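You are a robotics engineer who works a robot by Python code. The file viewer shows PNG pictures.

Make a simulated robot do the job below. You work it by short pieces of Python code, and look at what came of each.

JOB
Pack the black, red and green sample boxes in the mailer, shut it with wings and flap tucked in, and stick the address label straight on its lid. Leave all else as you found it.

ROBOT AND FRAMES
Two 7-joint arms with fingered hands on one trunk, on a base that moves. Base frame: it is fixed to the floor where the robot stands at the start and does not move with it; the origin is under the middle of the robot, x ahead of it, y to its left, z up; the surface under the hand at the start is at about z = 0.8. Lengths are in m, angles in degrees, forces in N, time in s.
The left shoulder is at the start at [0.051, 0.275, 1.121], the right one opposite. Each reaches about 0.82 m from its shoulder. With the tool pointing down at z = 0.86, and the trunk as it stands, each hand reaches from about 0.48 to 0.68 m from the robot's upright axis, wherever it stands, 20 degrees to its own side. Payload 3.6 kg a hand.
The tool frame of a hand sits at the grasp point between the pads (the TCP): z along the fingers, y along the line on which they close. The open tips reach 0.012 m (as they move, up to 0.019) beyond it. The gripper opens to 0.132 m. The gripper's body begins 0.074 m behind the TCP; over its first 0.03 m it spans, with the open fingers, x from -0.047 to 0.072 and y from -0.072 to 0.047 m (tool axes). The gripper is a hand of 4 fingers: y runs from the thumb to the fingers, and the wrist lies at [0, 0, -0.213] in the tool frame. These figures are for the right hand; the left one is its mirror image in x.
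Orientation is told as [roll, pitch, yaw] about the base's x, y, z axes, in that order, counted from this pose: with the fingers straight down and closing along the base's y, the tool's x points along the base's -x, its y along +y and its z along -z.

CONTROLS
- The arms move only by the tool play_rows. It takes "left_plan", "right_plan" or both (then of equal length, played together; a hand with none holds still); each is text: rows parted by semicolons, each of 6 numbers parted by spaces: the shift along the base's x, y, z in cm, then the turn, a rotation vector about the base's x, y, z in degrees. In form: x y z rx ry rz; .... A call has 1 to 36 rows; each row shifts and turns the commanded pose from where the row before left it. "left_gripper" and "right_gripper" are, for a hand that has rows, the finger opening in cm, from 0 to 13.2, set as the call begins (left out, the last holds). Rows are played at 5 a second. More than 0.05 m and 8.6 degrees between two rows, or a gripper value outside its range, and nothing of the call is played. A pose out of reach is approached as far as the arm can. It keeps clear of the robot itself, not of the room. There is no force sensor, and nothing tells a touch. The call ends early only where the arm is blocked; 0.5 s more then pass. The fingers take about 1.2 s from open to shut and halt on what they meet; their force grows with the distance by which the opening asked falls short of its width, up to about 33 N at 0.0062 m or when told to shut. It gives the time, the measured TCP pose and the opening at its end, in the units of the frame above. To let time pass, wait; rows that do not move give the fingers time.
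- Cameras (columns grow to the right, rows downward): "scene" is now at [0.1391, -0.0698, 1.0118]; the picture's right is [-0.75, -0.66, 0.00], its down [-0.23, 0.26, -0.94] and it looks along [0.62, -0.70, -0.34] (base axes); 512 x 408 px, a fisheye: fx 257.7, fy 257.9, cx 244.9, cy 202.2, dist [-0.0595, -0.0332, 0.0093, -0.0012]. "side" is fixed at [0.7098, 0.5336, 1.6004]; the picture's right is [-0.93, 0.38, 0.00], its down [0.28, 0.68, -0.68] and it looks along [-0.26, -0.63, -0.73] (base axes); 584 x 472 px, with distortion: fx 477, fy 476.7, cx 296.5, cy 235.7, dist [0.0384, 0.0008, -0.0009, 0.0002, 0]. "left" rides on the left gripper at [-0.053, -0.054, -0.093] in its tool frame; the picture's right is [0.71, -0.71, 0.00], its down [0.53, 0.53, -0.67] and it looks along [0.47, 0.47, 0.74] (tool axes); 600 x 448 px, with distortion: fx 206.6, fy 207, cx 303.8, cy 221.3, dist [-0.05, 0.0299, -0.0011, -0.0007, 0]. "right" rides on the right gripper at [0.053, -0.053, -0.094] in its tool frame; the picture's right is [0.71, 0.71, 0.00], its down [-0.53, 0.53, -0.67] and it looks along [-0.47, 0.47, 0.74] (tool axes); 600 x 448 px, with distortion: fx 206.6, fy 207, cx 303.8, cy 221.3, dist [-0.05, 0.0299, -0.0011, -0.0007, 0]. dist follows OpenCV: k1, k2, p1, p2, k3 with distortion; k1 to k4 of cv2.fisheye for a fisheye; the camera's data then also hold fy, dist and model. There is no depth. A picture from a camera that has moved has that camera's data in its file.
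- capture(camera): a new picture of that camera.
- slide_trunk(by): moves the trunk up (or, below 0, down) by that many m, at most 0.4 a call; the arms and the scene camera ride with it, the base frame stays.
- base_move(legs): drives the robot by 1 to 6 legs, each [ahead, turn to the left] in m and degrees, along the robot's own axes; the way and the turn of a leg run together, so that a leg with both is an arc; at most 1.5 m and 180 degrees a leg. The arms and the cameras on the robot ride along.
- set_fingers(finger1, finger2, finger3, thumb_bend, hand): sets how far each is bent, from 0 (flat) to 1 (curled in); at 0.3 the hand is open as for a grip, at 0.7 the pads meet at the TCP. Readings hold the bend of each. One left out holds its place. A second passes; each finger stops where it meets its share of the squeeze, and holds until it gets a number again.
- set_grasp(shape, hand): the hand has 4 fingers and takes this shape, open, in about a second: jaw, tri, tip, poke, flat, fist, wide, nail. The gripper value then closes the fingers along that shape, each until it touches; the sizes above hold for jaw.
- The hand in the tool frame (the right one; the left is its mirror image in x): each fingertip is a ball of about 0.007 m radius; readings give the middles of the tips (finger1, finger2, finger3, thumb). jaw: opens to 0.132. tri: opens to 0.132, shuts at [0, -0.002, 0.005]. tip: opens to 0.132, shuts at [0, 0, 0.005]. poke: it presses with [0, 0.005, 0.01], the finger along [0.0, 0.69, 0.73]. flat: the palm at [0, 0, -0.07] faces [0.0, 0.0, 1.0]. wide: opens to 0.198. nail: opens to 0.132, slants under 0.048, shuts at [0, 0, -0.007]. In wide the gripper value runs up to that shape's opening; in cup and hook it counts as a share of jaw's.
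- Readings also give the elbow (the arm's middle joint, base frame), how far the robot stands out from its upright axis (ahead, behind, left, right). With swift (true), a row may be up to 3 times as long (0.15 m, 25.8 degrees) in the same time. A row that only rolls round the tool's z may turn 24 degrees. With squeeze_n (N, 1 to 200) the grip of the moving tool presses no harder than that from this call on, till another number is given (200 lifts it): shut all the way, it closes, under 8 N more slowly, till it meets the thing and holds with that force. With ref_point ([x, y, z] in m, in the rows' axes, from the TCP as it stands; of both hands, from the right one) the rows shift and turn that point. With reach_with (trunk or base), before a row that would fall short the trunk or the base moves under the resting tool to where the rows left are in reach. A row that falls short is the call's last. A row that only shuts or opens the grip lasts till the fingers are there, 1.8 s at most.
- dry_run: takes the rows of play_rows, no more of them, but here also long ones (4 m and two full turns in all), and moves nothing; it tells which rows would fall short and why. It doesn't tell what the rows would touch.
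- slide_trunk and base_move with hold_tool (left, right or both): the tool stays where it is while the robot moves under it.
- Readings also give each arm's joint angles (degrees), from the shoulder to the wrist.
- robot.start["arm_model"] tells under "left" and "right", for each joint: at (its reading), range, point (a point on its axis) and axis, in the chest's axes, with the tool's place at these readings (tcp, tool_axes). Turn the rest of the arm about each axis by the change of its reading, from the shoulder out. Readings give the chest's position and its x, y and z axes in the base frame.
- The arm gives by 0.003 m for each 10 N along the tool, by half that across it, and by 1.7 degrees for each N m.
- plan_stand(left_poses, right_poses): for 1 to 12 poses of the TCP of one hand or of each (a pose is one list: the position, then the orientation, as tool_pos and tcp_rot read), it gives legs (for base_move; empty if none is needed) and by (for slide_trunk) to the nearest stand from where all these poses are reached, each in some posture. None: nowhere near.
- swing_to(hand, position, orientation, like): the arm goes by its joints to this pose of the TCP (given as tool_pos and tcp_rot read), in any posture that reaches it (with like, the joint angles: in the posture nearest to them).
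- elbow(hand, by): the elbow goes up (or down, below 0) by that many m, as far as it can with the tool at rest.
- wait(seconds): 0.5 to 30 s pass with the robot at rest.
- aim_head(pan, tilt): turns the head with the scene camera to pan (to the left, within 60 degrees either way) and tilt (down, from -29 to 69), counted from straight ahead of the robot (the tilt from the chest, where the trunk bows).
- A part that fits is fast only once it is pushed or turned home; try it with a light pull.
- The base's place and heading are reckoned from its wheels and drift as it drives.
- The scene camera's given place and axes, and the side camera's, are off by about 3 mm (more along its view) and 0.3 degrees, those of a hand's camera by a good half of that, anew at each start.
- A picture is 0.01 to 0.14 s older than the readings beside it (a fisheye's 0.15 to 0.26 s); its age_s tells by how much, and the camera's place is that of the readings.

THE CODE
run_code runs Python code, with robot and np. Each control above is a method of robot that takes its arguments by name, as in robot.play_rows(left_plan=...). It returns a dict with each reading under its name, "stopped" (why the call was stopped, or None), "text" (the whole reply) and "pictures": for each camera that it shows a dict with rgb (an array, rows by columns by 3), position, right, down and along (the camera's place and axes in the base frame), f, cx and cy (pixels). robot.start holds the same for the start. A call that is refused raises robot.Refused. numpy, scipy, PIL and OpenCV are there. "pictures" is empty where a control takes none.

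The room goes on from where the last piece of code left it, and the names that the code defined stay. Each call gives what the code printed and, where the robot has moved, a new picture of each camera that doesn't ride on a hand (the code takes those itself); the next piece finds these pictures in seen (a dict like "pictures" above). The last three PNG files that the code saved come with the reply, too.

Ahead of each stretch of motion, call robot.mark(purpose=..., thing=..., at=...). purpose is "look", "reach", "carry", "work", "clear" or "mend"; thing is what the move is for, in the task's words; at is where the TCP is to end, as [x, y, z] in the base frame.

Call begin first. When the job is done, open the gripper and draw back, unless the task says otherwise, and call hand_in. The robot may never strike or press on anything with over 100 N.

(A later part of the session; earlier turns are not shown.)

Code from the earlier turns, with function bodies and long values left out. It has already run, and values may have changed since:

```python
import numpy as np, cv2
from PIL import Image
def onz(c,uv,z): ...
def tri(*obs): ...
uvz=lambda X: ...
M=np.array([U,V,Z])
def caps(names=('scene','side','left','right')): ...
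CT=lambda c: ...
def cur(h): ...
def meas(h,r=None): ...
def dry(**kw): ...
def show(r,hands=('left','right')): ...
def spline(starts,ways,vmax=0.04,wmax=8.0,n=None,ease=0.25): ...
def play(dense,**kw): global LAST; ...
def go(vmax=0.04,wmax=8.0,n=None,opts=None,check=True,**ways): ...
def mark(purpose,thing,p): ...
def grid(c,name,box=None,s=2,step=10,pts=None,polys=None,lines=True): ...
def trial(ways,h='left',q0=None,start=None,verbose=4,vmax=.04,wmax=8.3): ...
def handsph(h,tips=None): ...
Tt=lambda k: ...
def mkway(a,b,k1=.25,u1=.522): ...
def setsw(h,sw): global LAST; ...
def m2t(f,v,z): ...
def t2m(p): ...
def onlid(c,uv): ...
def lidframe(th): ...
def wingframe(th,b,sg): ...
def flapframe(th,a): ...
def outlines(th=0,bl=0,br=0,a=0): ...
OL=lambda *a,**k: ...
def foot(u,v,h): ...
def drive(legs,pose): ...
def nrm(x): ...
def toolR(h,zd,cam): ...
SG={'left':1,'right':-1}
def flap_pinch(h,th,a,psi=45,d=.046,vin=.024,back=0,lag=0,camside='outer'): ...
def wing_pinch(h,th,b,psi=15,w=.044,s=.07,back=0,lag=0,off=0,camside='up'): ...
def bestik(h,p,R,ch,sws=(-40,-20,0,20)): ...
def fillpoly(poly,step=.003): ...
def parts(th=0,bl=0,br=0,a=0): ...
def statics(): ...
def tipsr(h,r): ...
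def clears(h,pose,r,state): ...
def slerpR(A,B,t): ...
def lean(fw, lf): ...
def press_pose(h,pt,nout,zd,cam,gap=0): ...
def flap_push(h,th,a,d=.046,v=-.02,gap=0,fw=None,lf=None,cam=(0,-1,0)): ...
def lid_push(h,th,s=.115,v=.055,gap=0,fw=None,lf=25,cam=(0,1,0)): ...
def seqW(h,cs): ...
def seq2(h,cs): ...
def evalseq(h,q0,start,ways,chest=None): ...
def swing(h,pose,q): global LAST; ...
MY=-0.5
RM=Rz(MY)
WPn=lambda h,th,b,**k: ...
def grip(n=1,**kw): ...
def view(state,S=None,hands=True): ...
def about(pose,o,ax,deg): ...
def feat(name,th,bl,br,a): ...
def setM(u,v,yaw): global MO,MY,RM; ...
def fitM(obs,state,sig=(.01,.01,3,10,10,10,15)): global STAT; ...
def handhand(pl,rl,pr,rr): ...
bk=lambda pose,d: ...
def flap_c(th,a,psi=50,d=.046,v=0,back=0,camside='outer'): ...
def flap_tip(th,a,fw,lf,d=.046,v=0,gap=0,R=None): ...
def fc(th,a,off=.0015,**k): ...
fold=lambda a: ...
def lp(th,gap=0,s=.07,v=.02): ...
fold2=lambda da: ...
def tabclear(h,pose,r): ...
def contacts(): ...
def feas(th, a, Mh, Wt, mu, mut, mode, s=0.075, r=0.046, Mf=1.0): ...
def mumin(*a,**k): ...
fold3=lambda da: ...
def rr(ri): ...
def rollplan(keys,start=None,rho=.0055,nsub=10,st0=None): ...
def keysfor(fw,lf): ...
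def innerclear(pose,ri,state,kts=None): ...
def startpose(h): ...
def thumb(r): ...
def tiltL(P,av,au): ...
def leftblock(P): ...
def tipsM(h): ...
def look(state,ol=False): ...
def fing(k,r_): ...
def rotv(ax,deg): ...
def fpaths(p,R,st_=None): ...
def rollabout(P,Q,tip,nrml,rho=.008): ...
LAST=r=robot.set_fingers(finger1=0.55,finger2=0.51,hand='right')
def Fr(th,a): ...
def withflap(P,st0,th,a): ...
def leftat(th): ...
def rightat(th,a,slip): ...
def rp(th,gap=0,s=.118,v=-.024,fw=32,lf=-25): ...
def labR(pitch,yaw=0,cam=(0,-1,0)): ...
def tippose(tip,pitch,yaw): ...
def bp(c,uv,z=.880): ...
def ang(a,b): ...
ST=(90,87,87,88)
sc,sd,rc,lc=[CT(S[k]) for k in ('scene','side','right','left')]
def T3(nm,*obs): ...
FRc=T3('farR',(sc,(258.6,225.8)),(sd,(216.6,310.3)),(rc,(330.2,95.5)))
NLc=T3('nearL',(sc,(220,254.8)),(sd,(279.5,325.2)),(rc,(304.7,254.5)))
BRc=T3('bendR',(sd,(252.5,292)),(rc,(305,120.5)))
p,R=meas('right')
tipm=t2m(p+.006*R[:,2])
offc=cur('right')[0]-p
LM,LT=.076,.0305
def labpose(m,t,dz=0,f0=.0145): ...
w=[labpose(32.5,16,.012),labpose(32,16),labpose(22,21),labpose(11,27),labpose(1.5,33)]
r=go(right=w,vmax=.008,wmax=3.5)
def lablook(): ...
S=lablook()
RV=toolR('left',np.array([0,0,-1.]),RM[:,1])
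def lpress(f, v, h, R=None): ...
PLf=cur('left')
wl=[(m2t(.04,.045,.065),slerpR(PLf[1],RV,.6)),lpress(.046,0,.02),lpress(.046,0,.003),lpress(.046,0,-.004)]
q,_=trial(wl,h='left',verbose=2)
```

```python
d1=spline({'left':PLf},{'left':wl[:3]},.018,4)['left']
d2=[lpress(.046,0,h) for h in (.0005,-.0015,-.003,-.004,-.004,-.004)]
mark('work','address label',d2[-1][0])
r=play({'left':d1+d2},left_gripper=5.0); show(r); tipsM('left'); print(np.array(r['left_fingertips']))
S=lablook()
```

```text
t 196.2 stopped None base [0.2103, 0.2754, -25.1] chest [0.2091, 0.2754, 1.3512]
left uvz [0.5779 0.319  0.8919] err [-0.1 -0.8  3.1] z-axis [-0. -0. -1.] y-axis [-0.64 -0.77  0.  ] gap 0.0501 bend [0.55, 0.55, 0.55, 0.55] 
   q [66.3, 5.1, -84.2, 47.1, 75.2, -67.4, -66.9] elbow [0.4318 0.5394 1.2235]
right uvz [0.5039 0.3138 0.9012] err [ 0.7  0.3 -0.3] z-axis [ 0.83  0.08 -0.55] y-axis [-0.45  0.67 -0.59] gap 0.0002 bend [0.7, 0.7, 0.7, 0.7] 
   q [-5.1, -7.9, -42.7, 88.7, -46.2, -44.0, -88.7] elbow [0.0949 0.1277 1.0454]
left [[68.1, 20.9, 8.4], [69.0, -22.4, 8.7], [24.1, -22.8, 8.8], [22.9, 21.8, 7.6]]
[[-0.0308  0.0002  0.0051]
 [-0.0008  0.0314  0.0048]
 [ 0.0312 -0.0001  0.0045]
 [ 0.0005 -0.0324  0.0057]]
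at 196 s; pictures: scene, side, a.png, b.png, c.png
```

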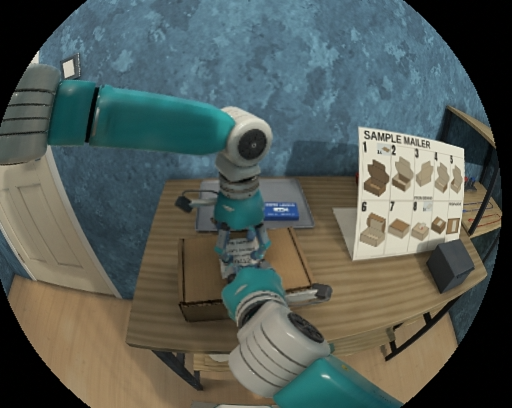

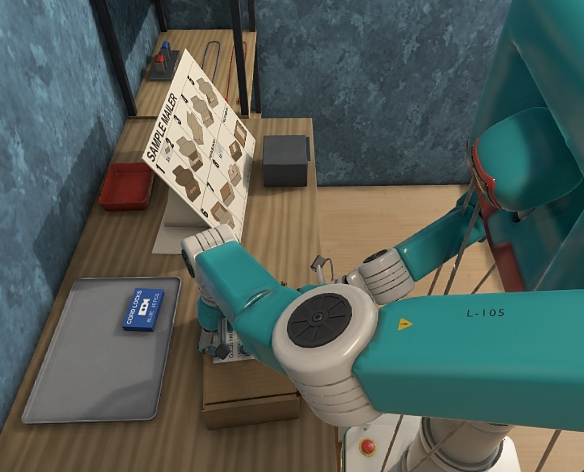

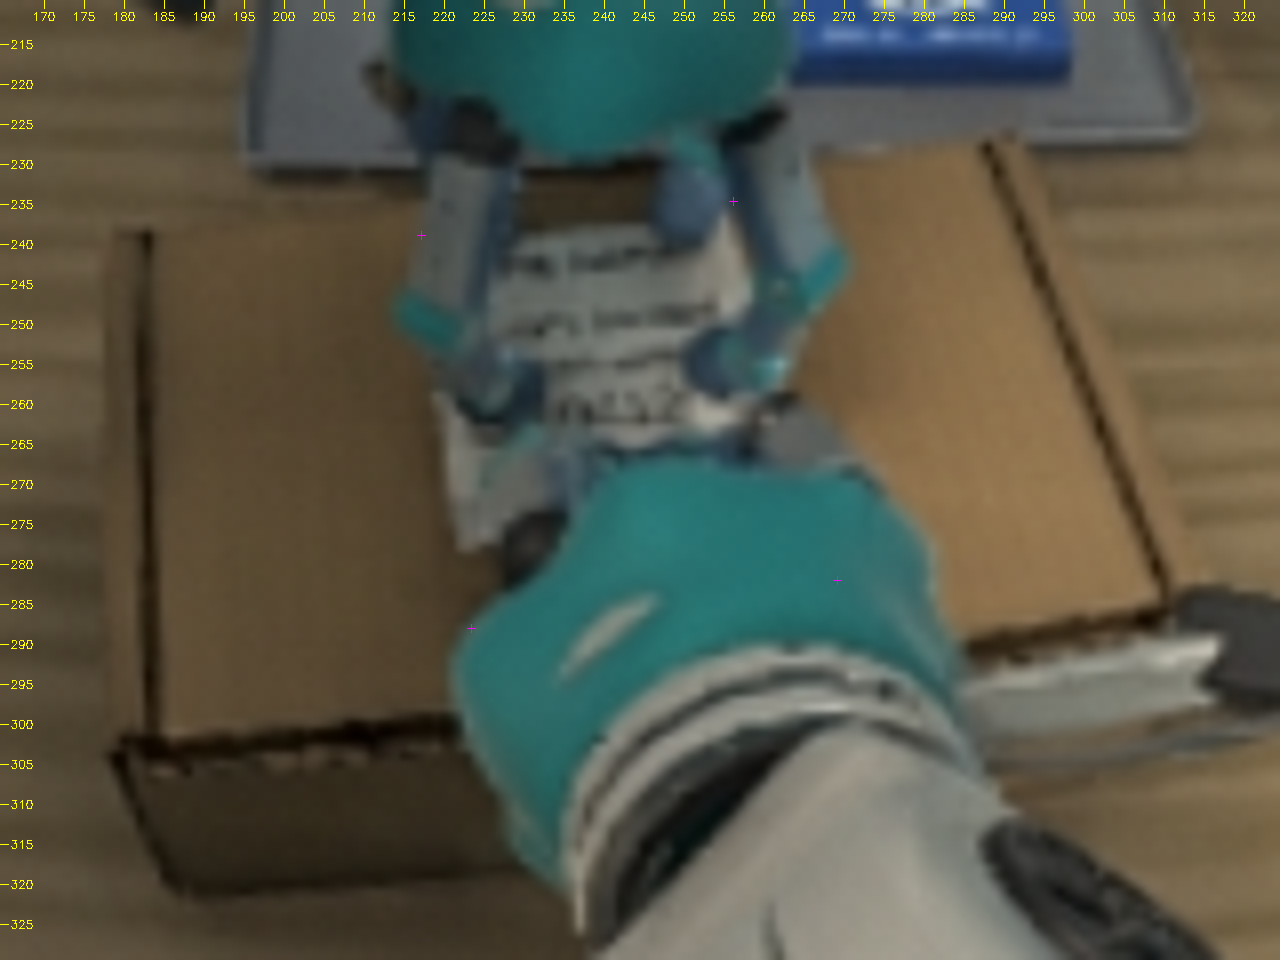

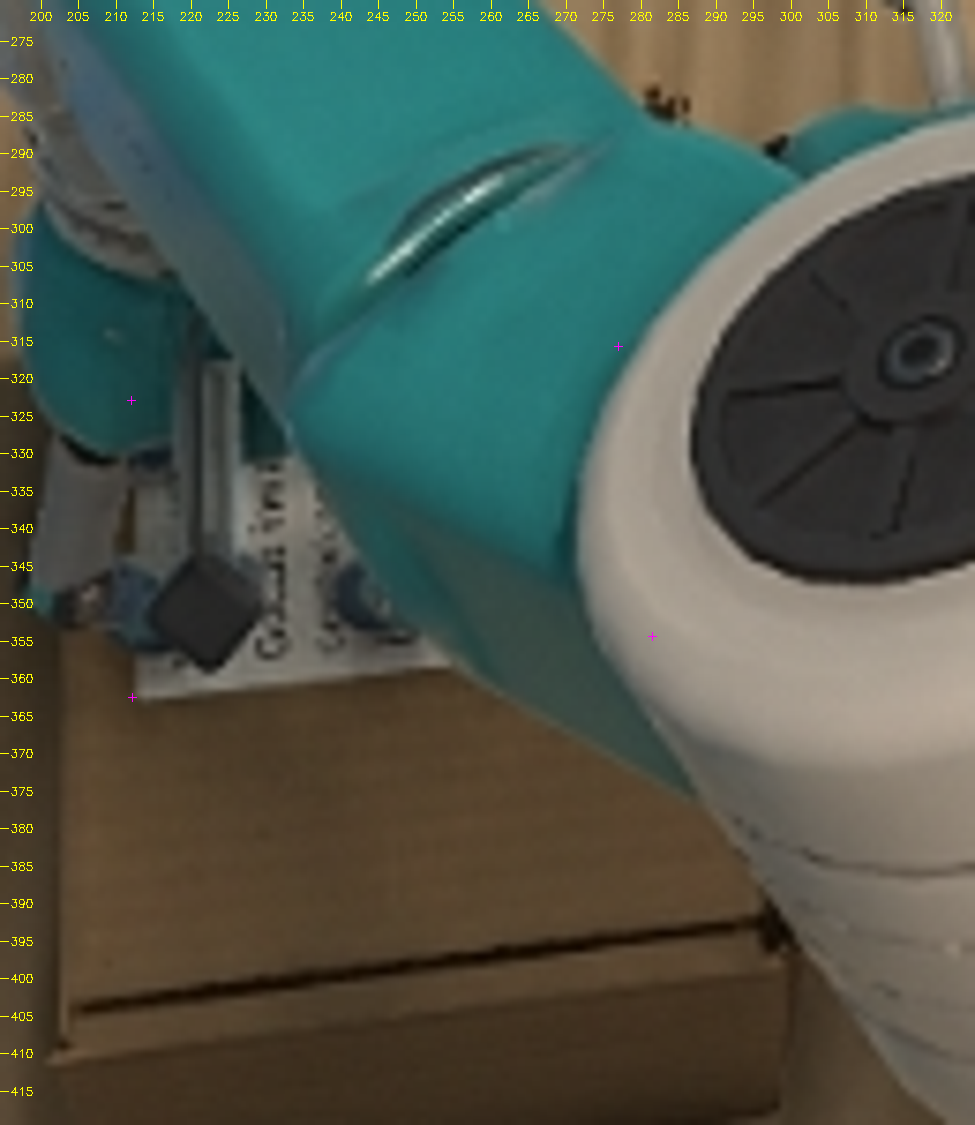

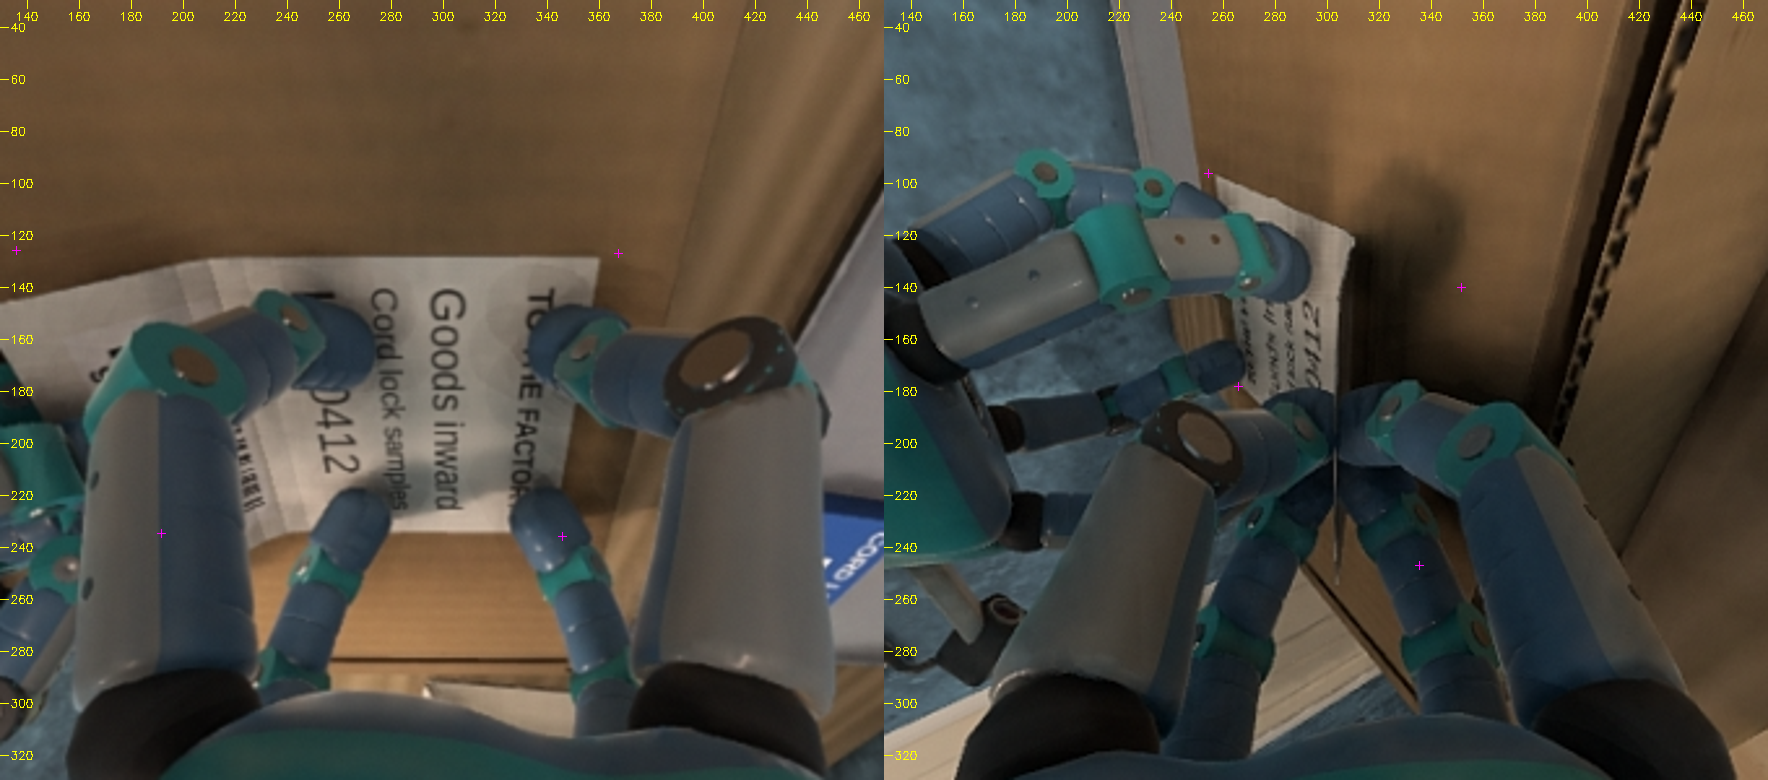

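```python
PR=cur('right'); w=[(PR[0]-RM[:,0]*.018+[0,0,.004],PR[1]),(PR[0]-RM[:,0]*.045+[0,0,.006],PR[1])]
print([clears('right',x,.014,ST) for x in [PR]+w])
mark('clear','address label',w[-1][0])
r=grip(right_gripper=1.3)
r=go(right=w,vmax=.012); show(r)
S=lablook()
```

```text
[{'lid': 3, 'wl': 72, 'wr': 73, 'flap': 5, 'walls': 8, 'card': 243, 'table': 82}, {'lid': 7, 'wl': 80, 'wr': 82, 'flap': 7, 'walls': 10, 'card': 256, 'table': 86}, {'lid': 22, 'wl': 91, 'wr': 93, 'flap': 22, 'walls': 20, 'card': 275, 'table': 88}]
t 200.0 stopped None base [0.2103, 0.2754, -25.1] chest [0.2087, 0.2756, 1.3512]
left uvz [0.5784 0.3182 0.8917] err [ 0.4 -1.5  2.9] z-axis [ 0.   -0.01 -1.  ] y-axis [-0.63 -0.77  0.  ] gap 0.0496 bend [0.55, 0.55, 0.55, 0.55] 
   q [66.2, 5.4, -84.3, 47.7, 74.9, -66.9, -66.4] elbow [0.4334 0.5408 1.2236]
right uvz [0.4592 0.3095 0.9075] err [ 0.9  0.3 -0. ] z-axis [ 0.83  0.08 -0.55] y-axis [-0.45  0.67 -0.59] gap 0.0138 bend [0.66, 0.66, 0.66, 0.66] 
   q [-12.4, -4.9, -46.8, 96.5, -49.0, -45.2, -88.6] elbow [0.0537 0.1176 1.046 ]
at 200 s; pictures: scene, side, a.png, b.png, c.png
```

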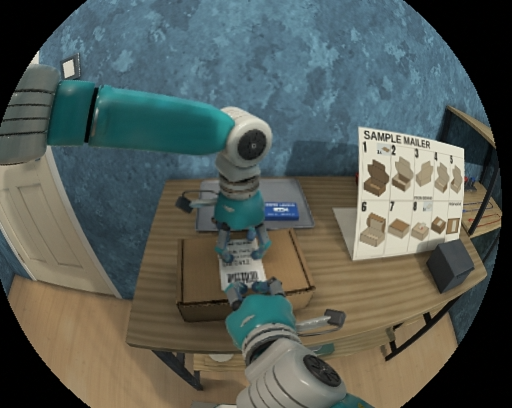

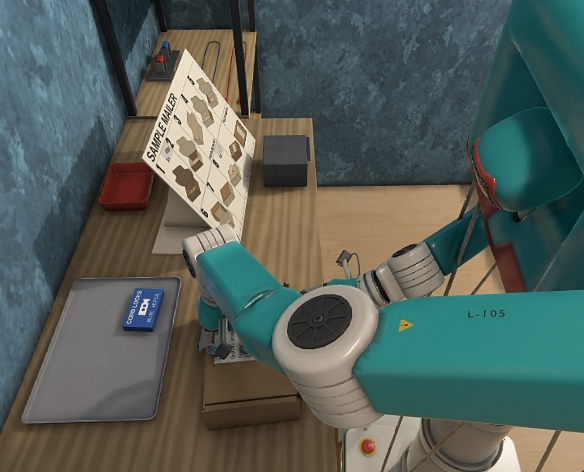

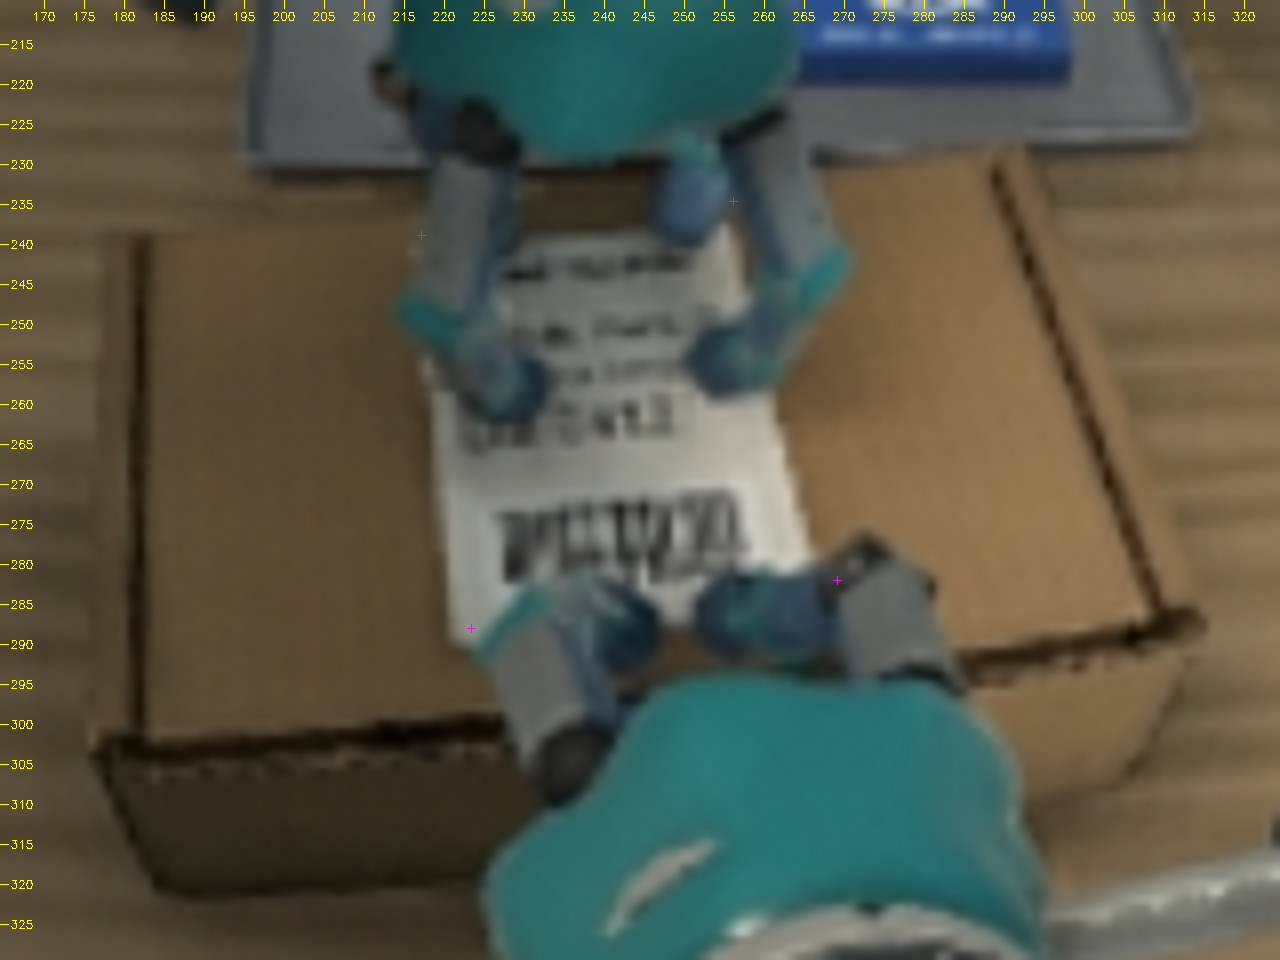

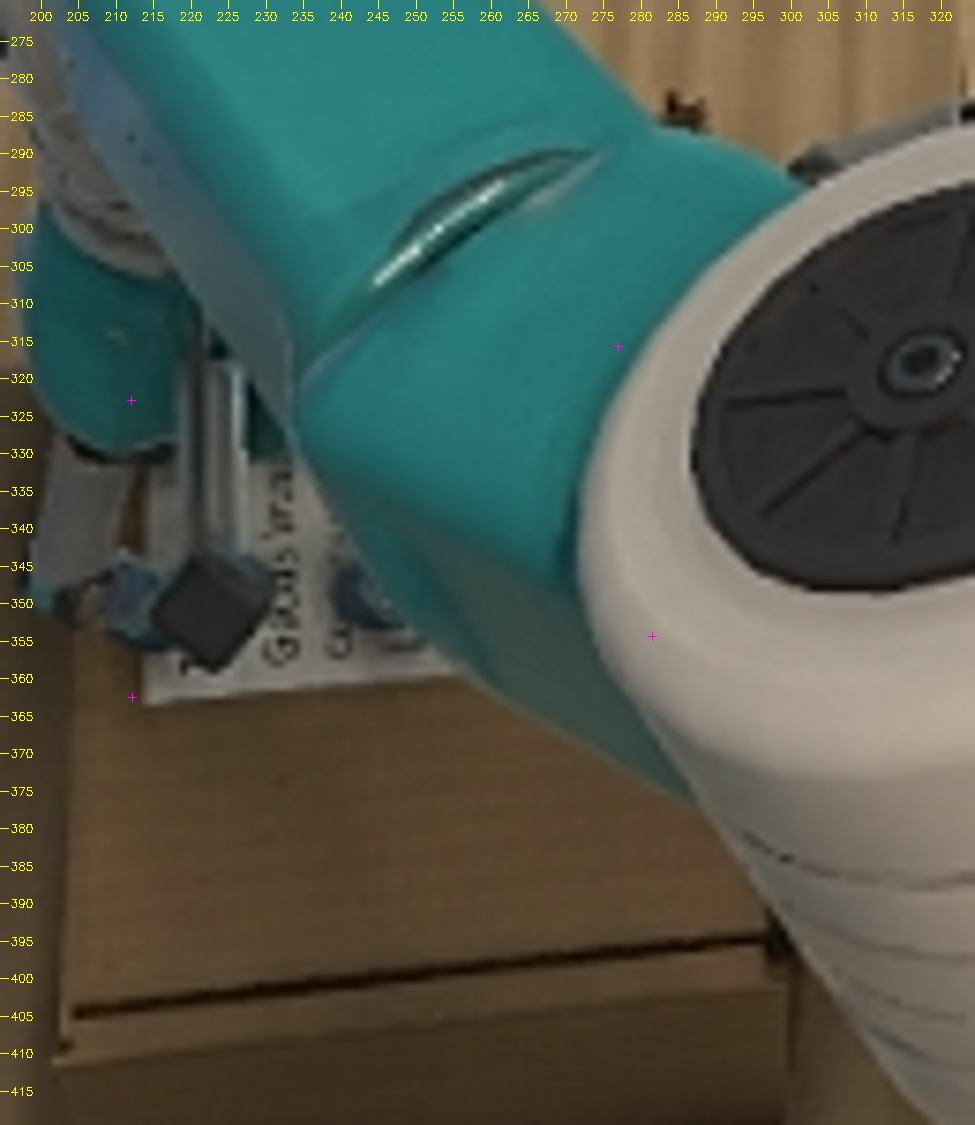

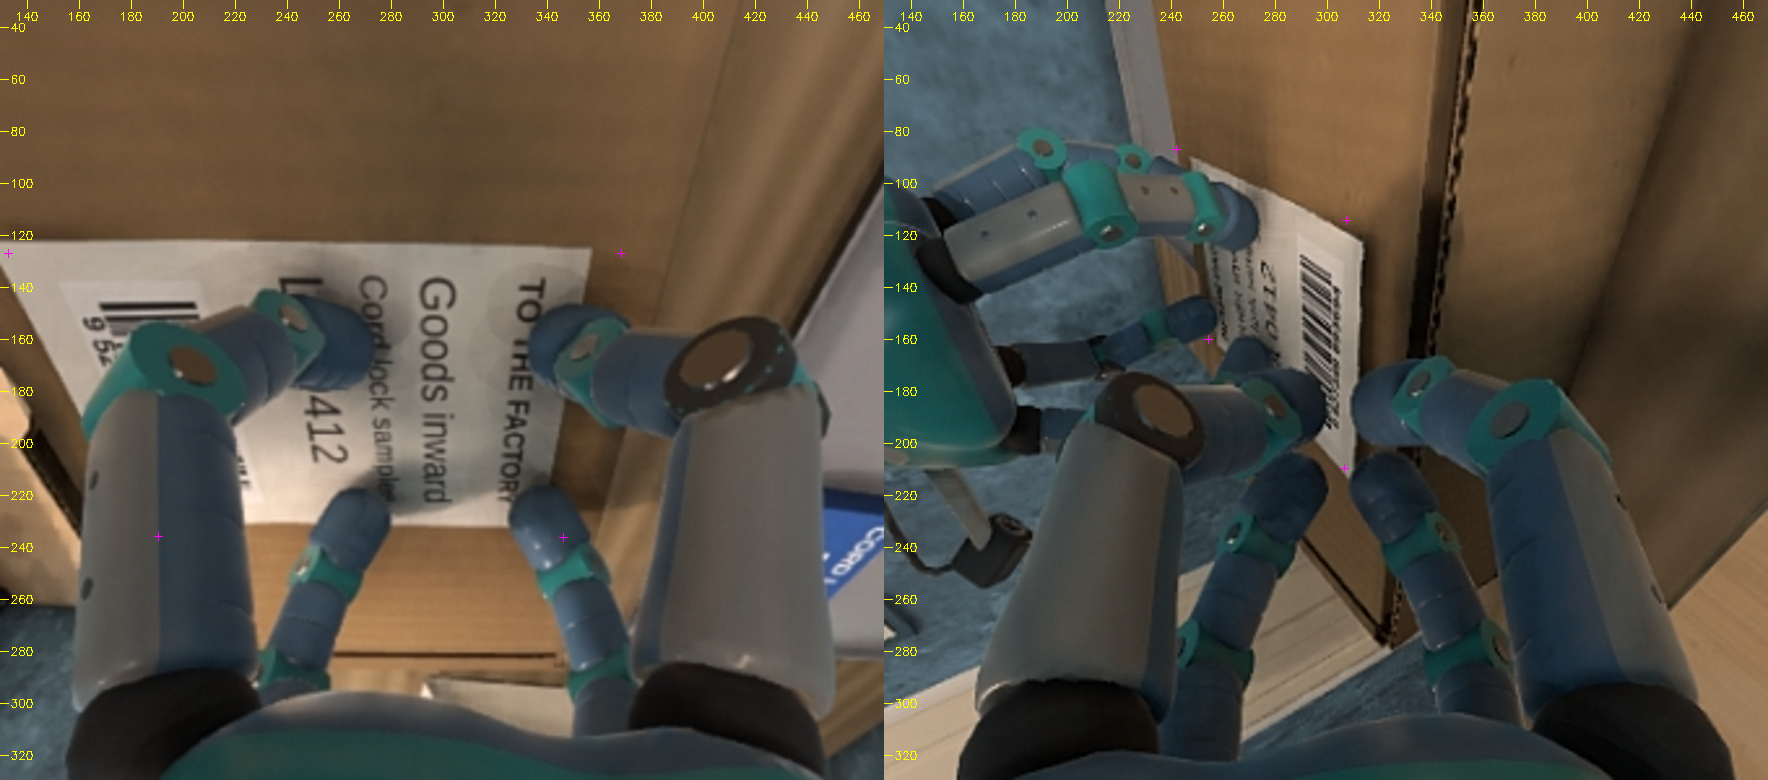

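```python
sc,sd,lc,rc=S['scene'],S['side'],S['left'],S['right']
for nm,c,a,b in (('lid sc L',sc,(181.8,300),(182.2,241)),('lid sc R',sc,(309.2,286),(289,231)),('lid sd L',sd,(295,395),(206,404.5)),('lab sd L',sd,(254,359.5),(214,363.5)),('lab sc L',sc,(220.7,289),(218,256)),('lab lc L',lc,(135,121.7),(356.8,125)),('lab lc R',lc,(225,230),(320,232)),('lid lc R',lc,(232,281),(347,283)),('lab rc R',rc,(314,122.5),(248,90))):
    A,B=bp(c,a),bp(c,b); print(nm,round(ang(A,B),2),(t2m(A)*1000).round(1),(t2m(B)*1000).round(1))
for nm,c,a,b in (('lid sc F',sc,(308.5,286.8),(183,301.3)),('lid rc F',rc,(343,40),(332,170)),('wall rc',rc,(357,40),(340,170)),('lab rc F',rc,(314,122.5),(310.5,213))):
    A,B=bp(c,a),bp(c,b); print(nm,round(ang(A,B)-90,2),(t2m(A)*1000).round(1),(t2m(B)*1000).round(1))
grid(CT(rc),'c.png',(280,0,460,300),4,step=10,lines=False)
```

```text
lid sc L 4.86 [145.3 108.6   1.5] [ 10.9 107.2   1.5]
lid sc R 4.44 [ 151.1 -103.3    1.5] [  15.3 -105.7    1.5]
lid sd L 4.3 [142.7 110.7   1.5] [  4.8 107.9   1.5]
lab sd L 4.26 [83.  41.6  1.5] [17.4 40.2  1.5]
lab sc L 3.47 [130.   43.1   1.5] [57.6 40.6  1.5]
lab lc L 4.66 [127.1  40.5   1.5] [20.2 39.   1.5]
lab lc R 3.89 [102.  -32.5   1.5] [ 34.  -34.3   1.5]
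lid lc R 3.74 [112.8 -99.8   1.5] [   4.4 -103.1    1.5]
lab rc R 4.03 [135.4 -34.9   1.5] [ 28.6 -37.6   1.5]
lid sc F 4.25 [ 152.4 -101.6    1.5] [148.  106.6   1.5]
lid rc F 6.37 [155.1 -73.7   1.5] [156.1 -11.9   1.5]
wall rc 5.0 [163.6 -73.8   1.5] [163.2 -15.1   1.5]
lab rc F 4.52 [135.4 -34.9   1.5] [134.2  38.4   1.5]
at 200 s; pictures: c.png
```

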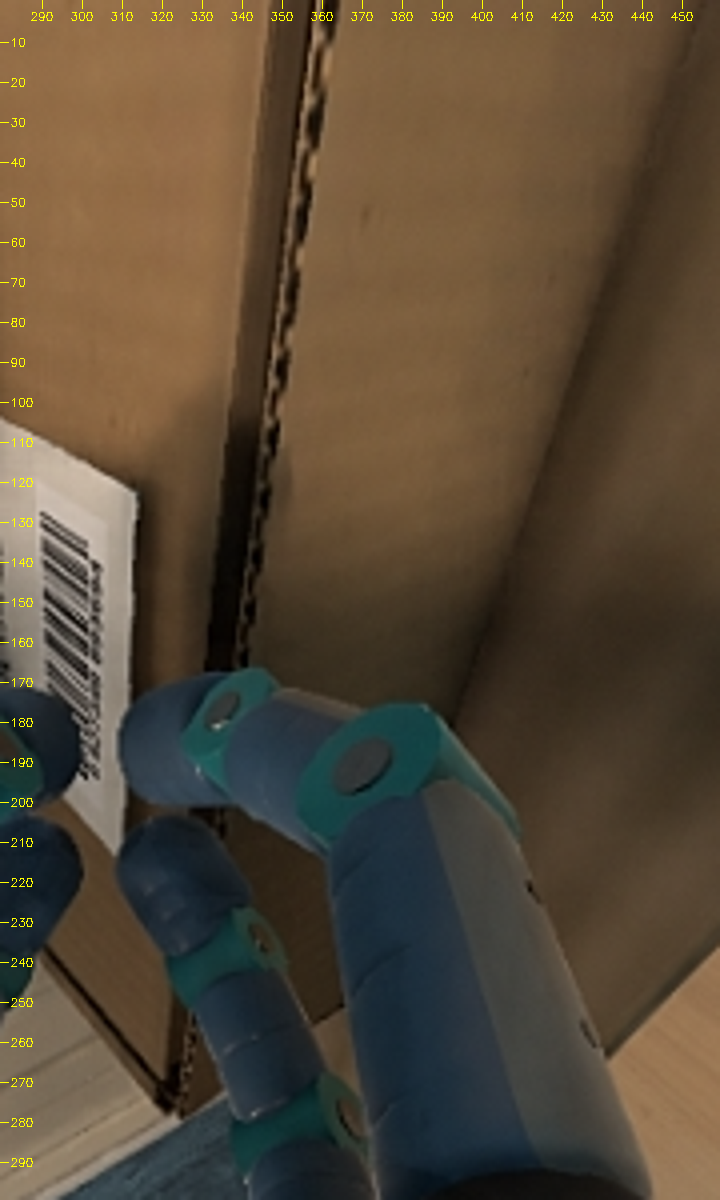

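```python
c0=m2t(.003,.0008,0); setM(c0[0],c0[1],4.3); STAT=statics()
for nm,uv,z in (('wall outer top',(361.5,20),.877),('wall outer top',(345,140),.877),('wall inner top',(355,20),.877),('lid edge',(344.5,20),.880),('lid edge',(333.5,140),.880),('wall bottom',(450,20),.8),('wall bottom',(402,150),.8)):
    print(nm,(t2m(bp(rc,uv,z))*1000).round(1))
tipsM('right'); tipsM('left')
TRr=np.array(LAST['right_fingertips']); Rw=labR(25,MY)
def wallpose(fs,z=-.02):   # fs: where the leading ball's surface is
    t=TRr@Rw.T; lead=(t@RM[:,0]).max(); k=np.argsort(-(t@RM[:,0]))[:2]; zc=t[k,2].mean()
    return m2t(fs+.007+lead,0,z-zc),Rw
wr=[(m2t(.178,0,.005),slerpR(cur('right')[1],Rw,.5)),wallpose(.163),wallpose(.149)]
for x in wr: print((t2m(x[0])*1000).round(1),clears('right',x,.014,ST),tabclear('right',x,.014))
trial(wr,h='right',verbose=0)
print(handhand(lpress(.102,0,-.003,toolR('left',np.array([0,0,-1.]),RM[:,1])),.032,wr[-1],.014))
```

```text
wall outer top [157.  -83.6  -1.5]
wall outer top [157.4 -35.6  -1.5]
wall inner top [153.2 -83.6  -1.5]
lid edge [150.2 -83.6   1.5]
lid edge [151.3 -34.1   1.5]
wall bottom [149.  -84.6 -78.5]
wall bottom [147.7  -8.4 -78.5]
right [[162.5, -11.0, 18.7], [163.4, 6.1, 17.9], [152.7, 7.1, 34.4], [152.9, -11.5, 33.2]]
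left [[66.2, 18.7, 8.7], [65.0, -25.4, 8.5], [19.5, -24.7, 7.3], [19.9, 19.8, 7.4]]
[178.  -0.   5.] {'lid': 20, 'wl': 91, 'wr': 91, 'flap': 20, 'walls': 17, 'card': 277, 'table': 64} 64
[178.9  -0.  -26.1] {'lid': 25, 'wl': 87, 'wr': 87, 'flap': 18, 'walls': 15, 'card': 268, 'table': 30} 30
[164.9  -0.  -26.1] {'lid': 15, 'wl': 80, 'wr': 80, 'flap': 5, 'walls': 1, 'card': 258, 'table': 30} 30
rows 4 min clear 0.375 at 3, max err 0.000, joint margin 17 end [-12.  -6. -46.  78. -81. -34. -55.] -111
26
at 200 s; pictures: none, as the robot has not moved
```

```python
RV=toolR('left',np.array([0,0,-1.]),RM[:,1])
dr=spline({'right':cur('right')},{'right':wr[:2]},.018,4)['right']+[wallpose(x) for x in (.157,.153,.150,.1485)]
mark('reach','mailer',dr[-1][0]); print(dry(right=dr))
r=play({'right':dr}); show(r,['right'])
Sw=caps(('right',)); grid(CT(Sw['right']),'w0.png',(200,0,460,300),3,step=10,lines=False)
dl=spline({'left':cur('left')},{'left':[lpress(.07,.002,-.0038),lpress(.100,.002,-.0042)]},.007,3)['left']+[lpress(.100,.002,-.0055)]*3
mark('work','address label',dl[-1][0]); print(dry(left=dl))
r=play({'left':dl}); show(r); tipsM('left'); tipsM('right')
S=lablook()
```

```text
every row is in reach
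t 202.3 stopped None base [0.2103, 0.2754, -25.1] chest [0.2074, 0.276, 1.3521]
right uvz [0.4556 0.3128 0.8516] err [-1.2  0.5 -0.8] z-axis [ 0.9   0.07 -0.42] y-axis [-0.35  0.68 -0.64] gap 0.0127 bend [0.66, 0.66, 0.67, 0.66] 
   q [-12.2, -6.7, -45.0, 78.2, -80.5, -33.1, -55.5] elbow [0.0577 0.1232 1.0456]
every row is in reach
t 205.6 stopped None base [0.2103, 0.2754, -25.1] chest [0.2089, 0.2766, 1.3502]
left uvz [0.5216 0.3174 0.8901] err [ 0.7 -1.7  2.8] z-axis [ 0. -0. -1.] y-axis [-0.65 -0.76  0.  ] gap 0.0498 bend [0.55, 0.55, 0.55, 0.55] 
   q [65.3, 10.7, -88.6, 66.8, 70.3, -67.6, -52.2] elbow [0.4384 0.5733 1.223 ]
right uvz [0.456  0.313  0.8516] err [-0.8  0.7 -0.8] z-axis [ 0.9   0.07 -0.43] y-axis [-0.36  0.68 -0.64] gap 0.0117 bend [0.66, 0.66, 0.66, 0.67] 
   q [-12.3, -6.7, -44.9, 78.6, -80.0, -33.1, -56.2] elbow [0.0549 0.1234 1.0467]
left [[122.4, 22.8, 7.1], [121.0, -21.4, 7.2], [77.2, -21.9, 7.1], [76.1, 22.7, 5.9]]
right [[164.2, -7.3, -37.2], [164.7, 9.7, -38.0], [156.2, 10.2, -21.0], [155.6, -8.3, -21.2]]
at 206 s; pictures: scene, side, a.png, b.png, c.png
```

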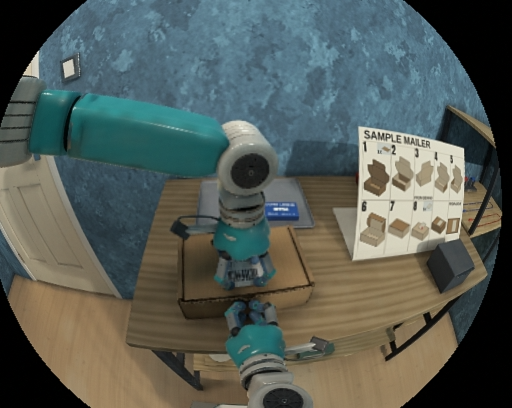

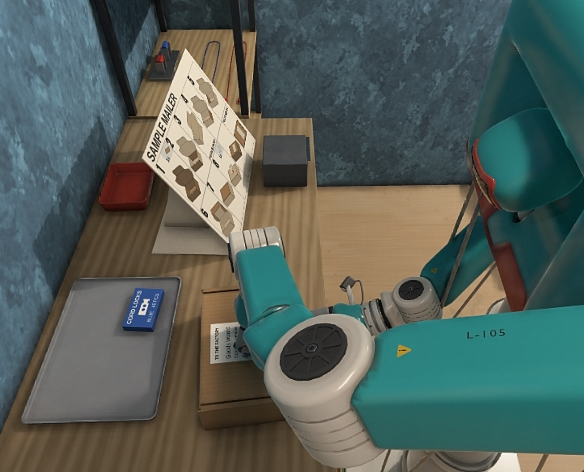

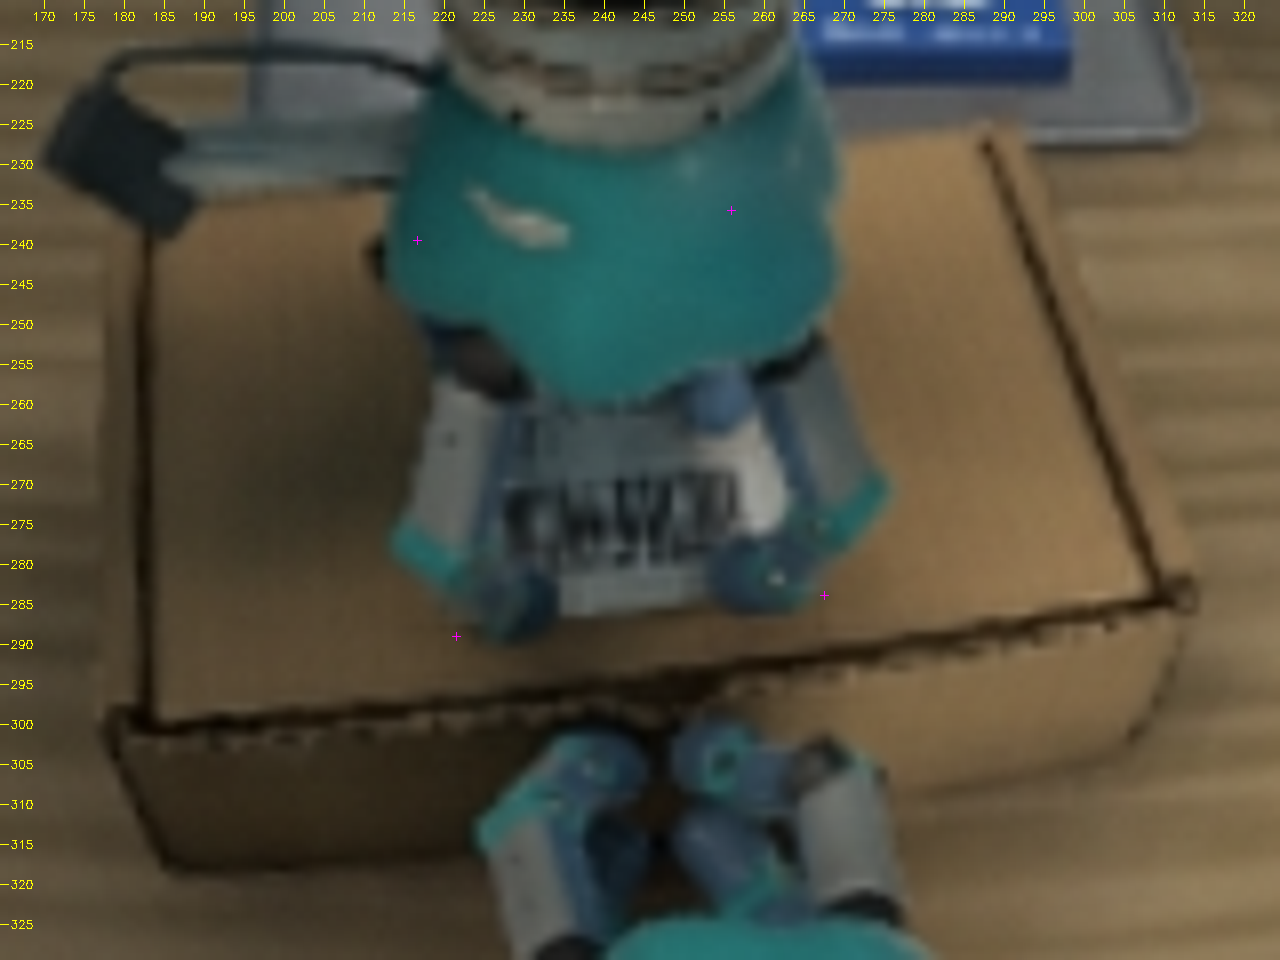

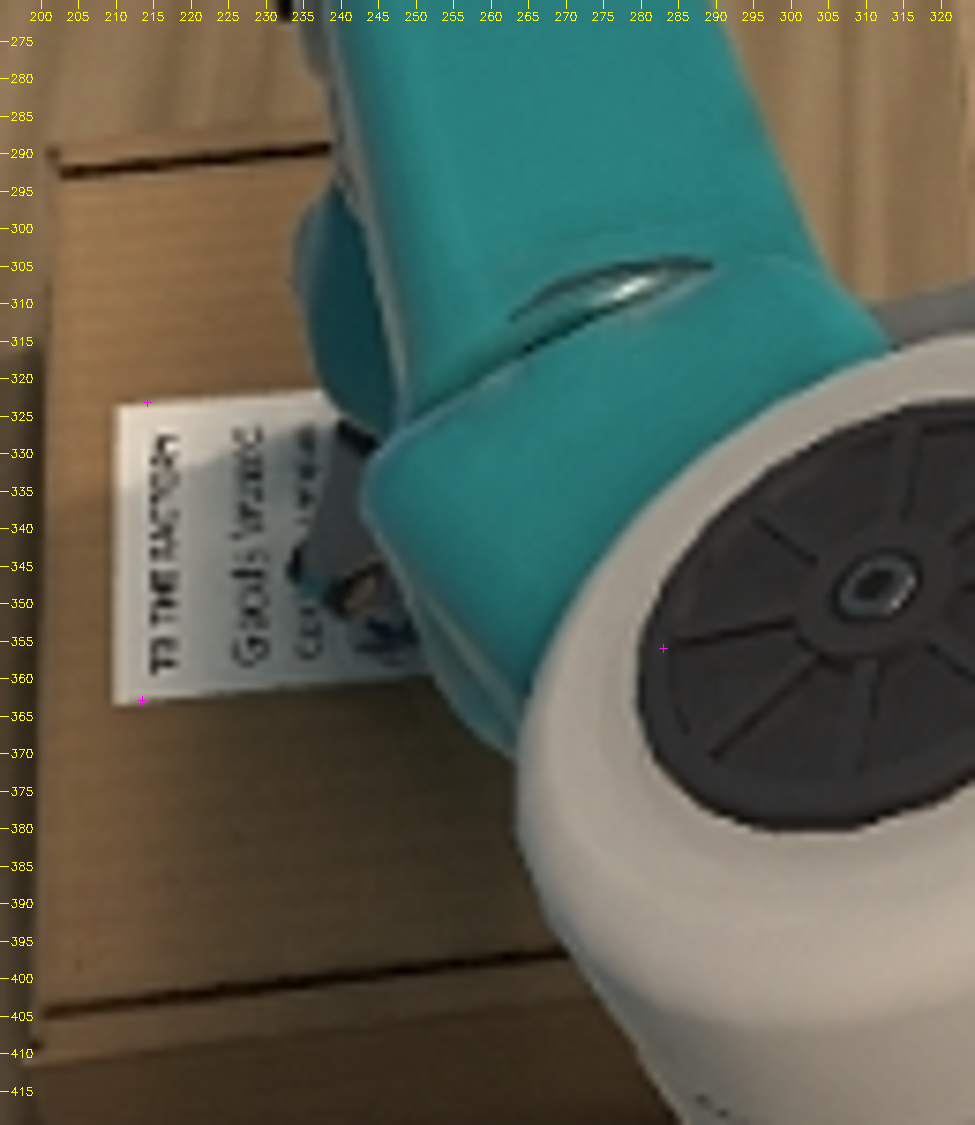

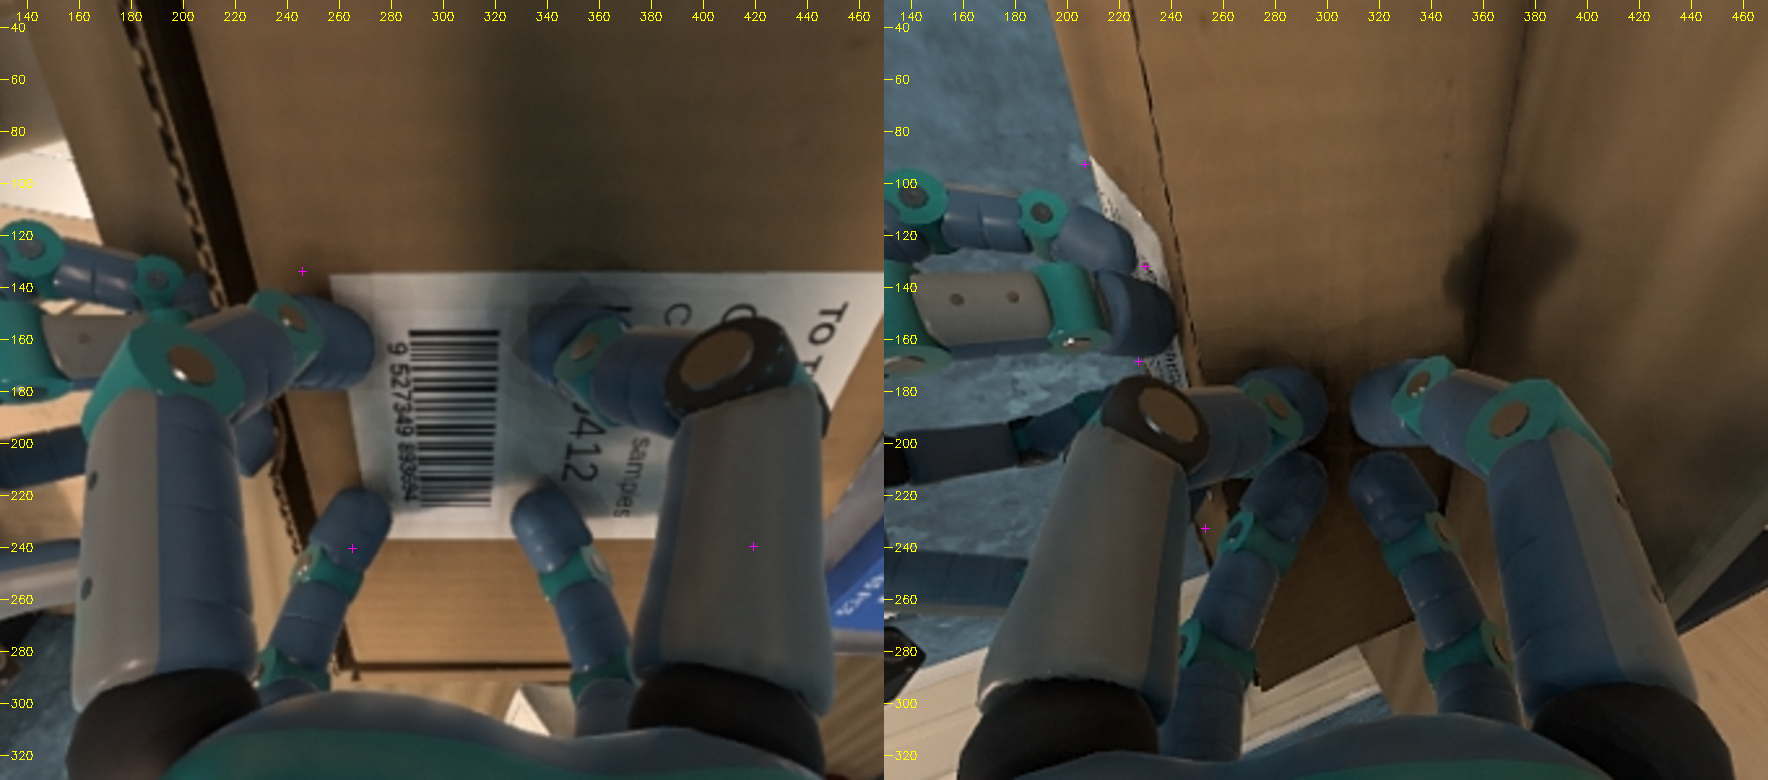

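```python
ims=[]
for c in (Sw['right'],S['right']):
    grid(CT(c),'w0.png',(185,0,400,300),4,step=10,lines=False); ims.append(np.array(Image.open('w0.png')))
Image.fromarray(np.hstack(ims)).save('c.png')
lc=S['left']
grid(CT(lc),'a.png',(160,0,290,300),4,step=10,lines=False)
for nm,uv,z in (('wall outer top',(180,40),.877),('wall inner top',(188,40),.877),('lid edge',(201,40),.879),('lid edge',(226,132),.879),('label near',(256.5,135),.8795)):
    print(nm,(t2m(bp(lc,uv,z))*1000).round(1))
```

```text
wall outer top [148.9  72.9  -1.5]
wall inner top [145.8  72.9  -1.5]
lid edge [140.   73.    0.5]
lid edge [139.1  38.8   0.5]
label near [124.1  37.4   1. ]
at 206 s; pictures: w0.png, c.png, a.png
```

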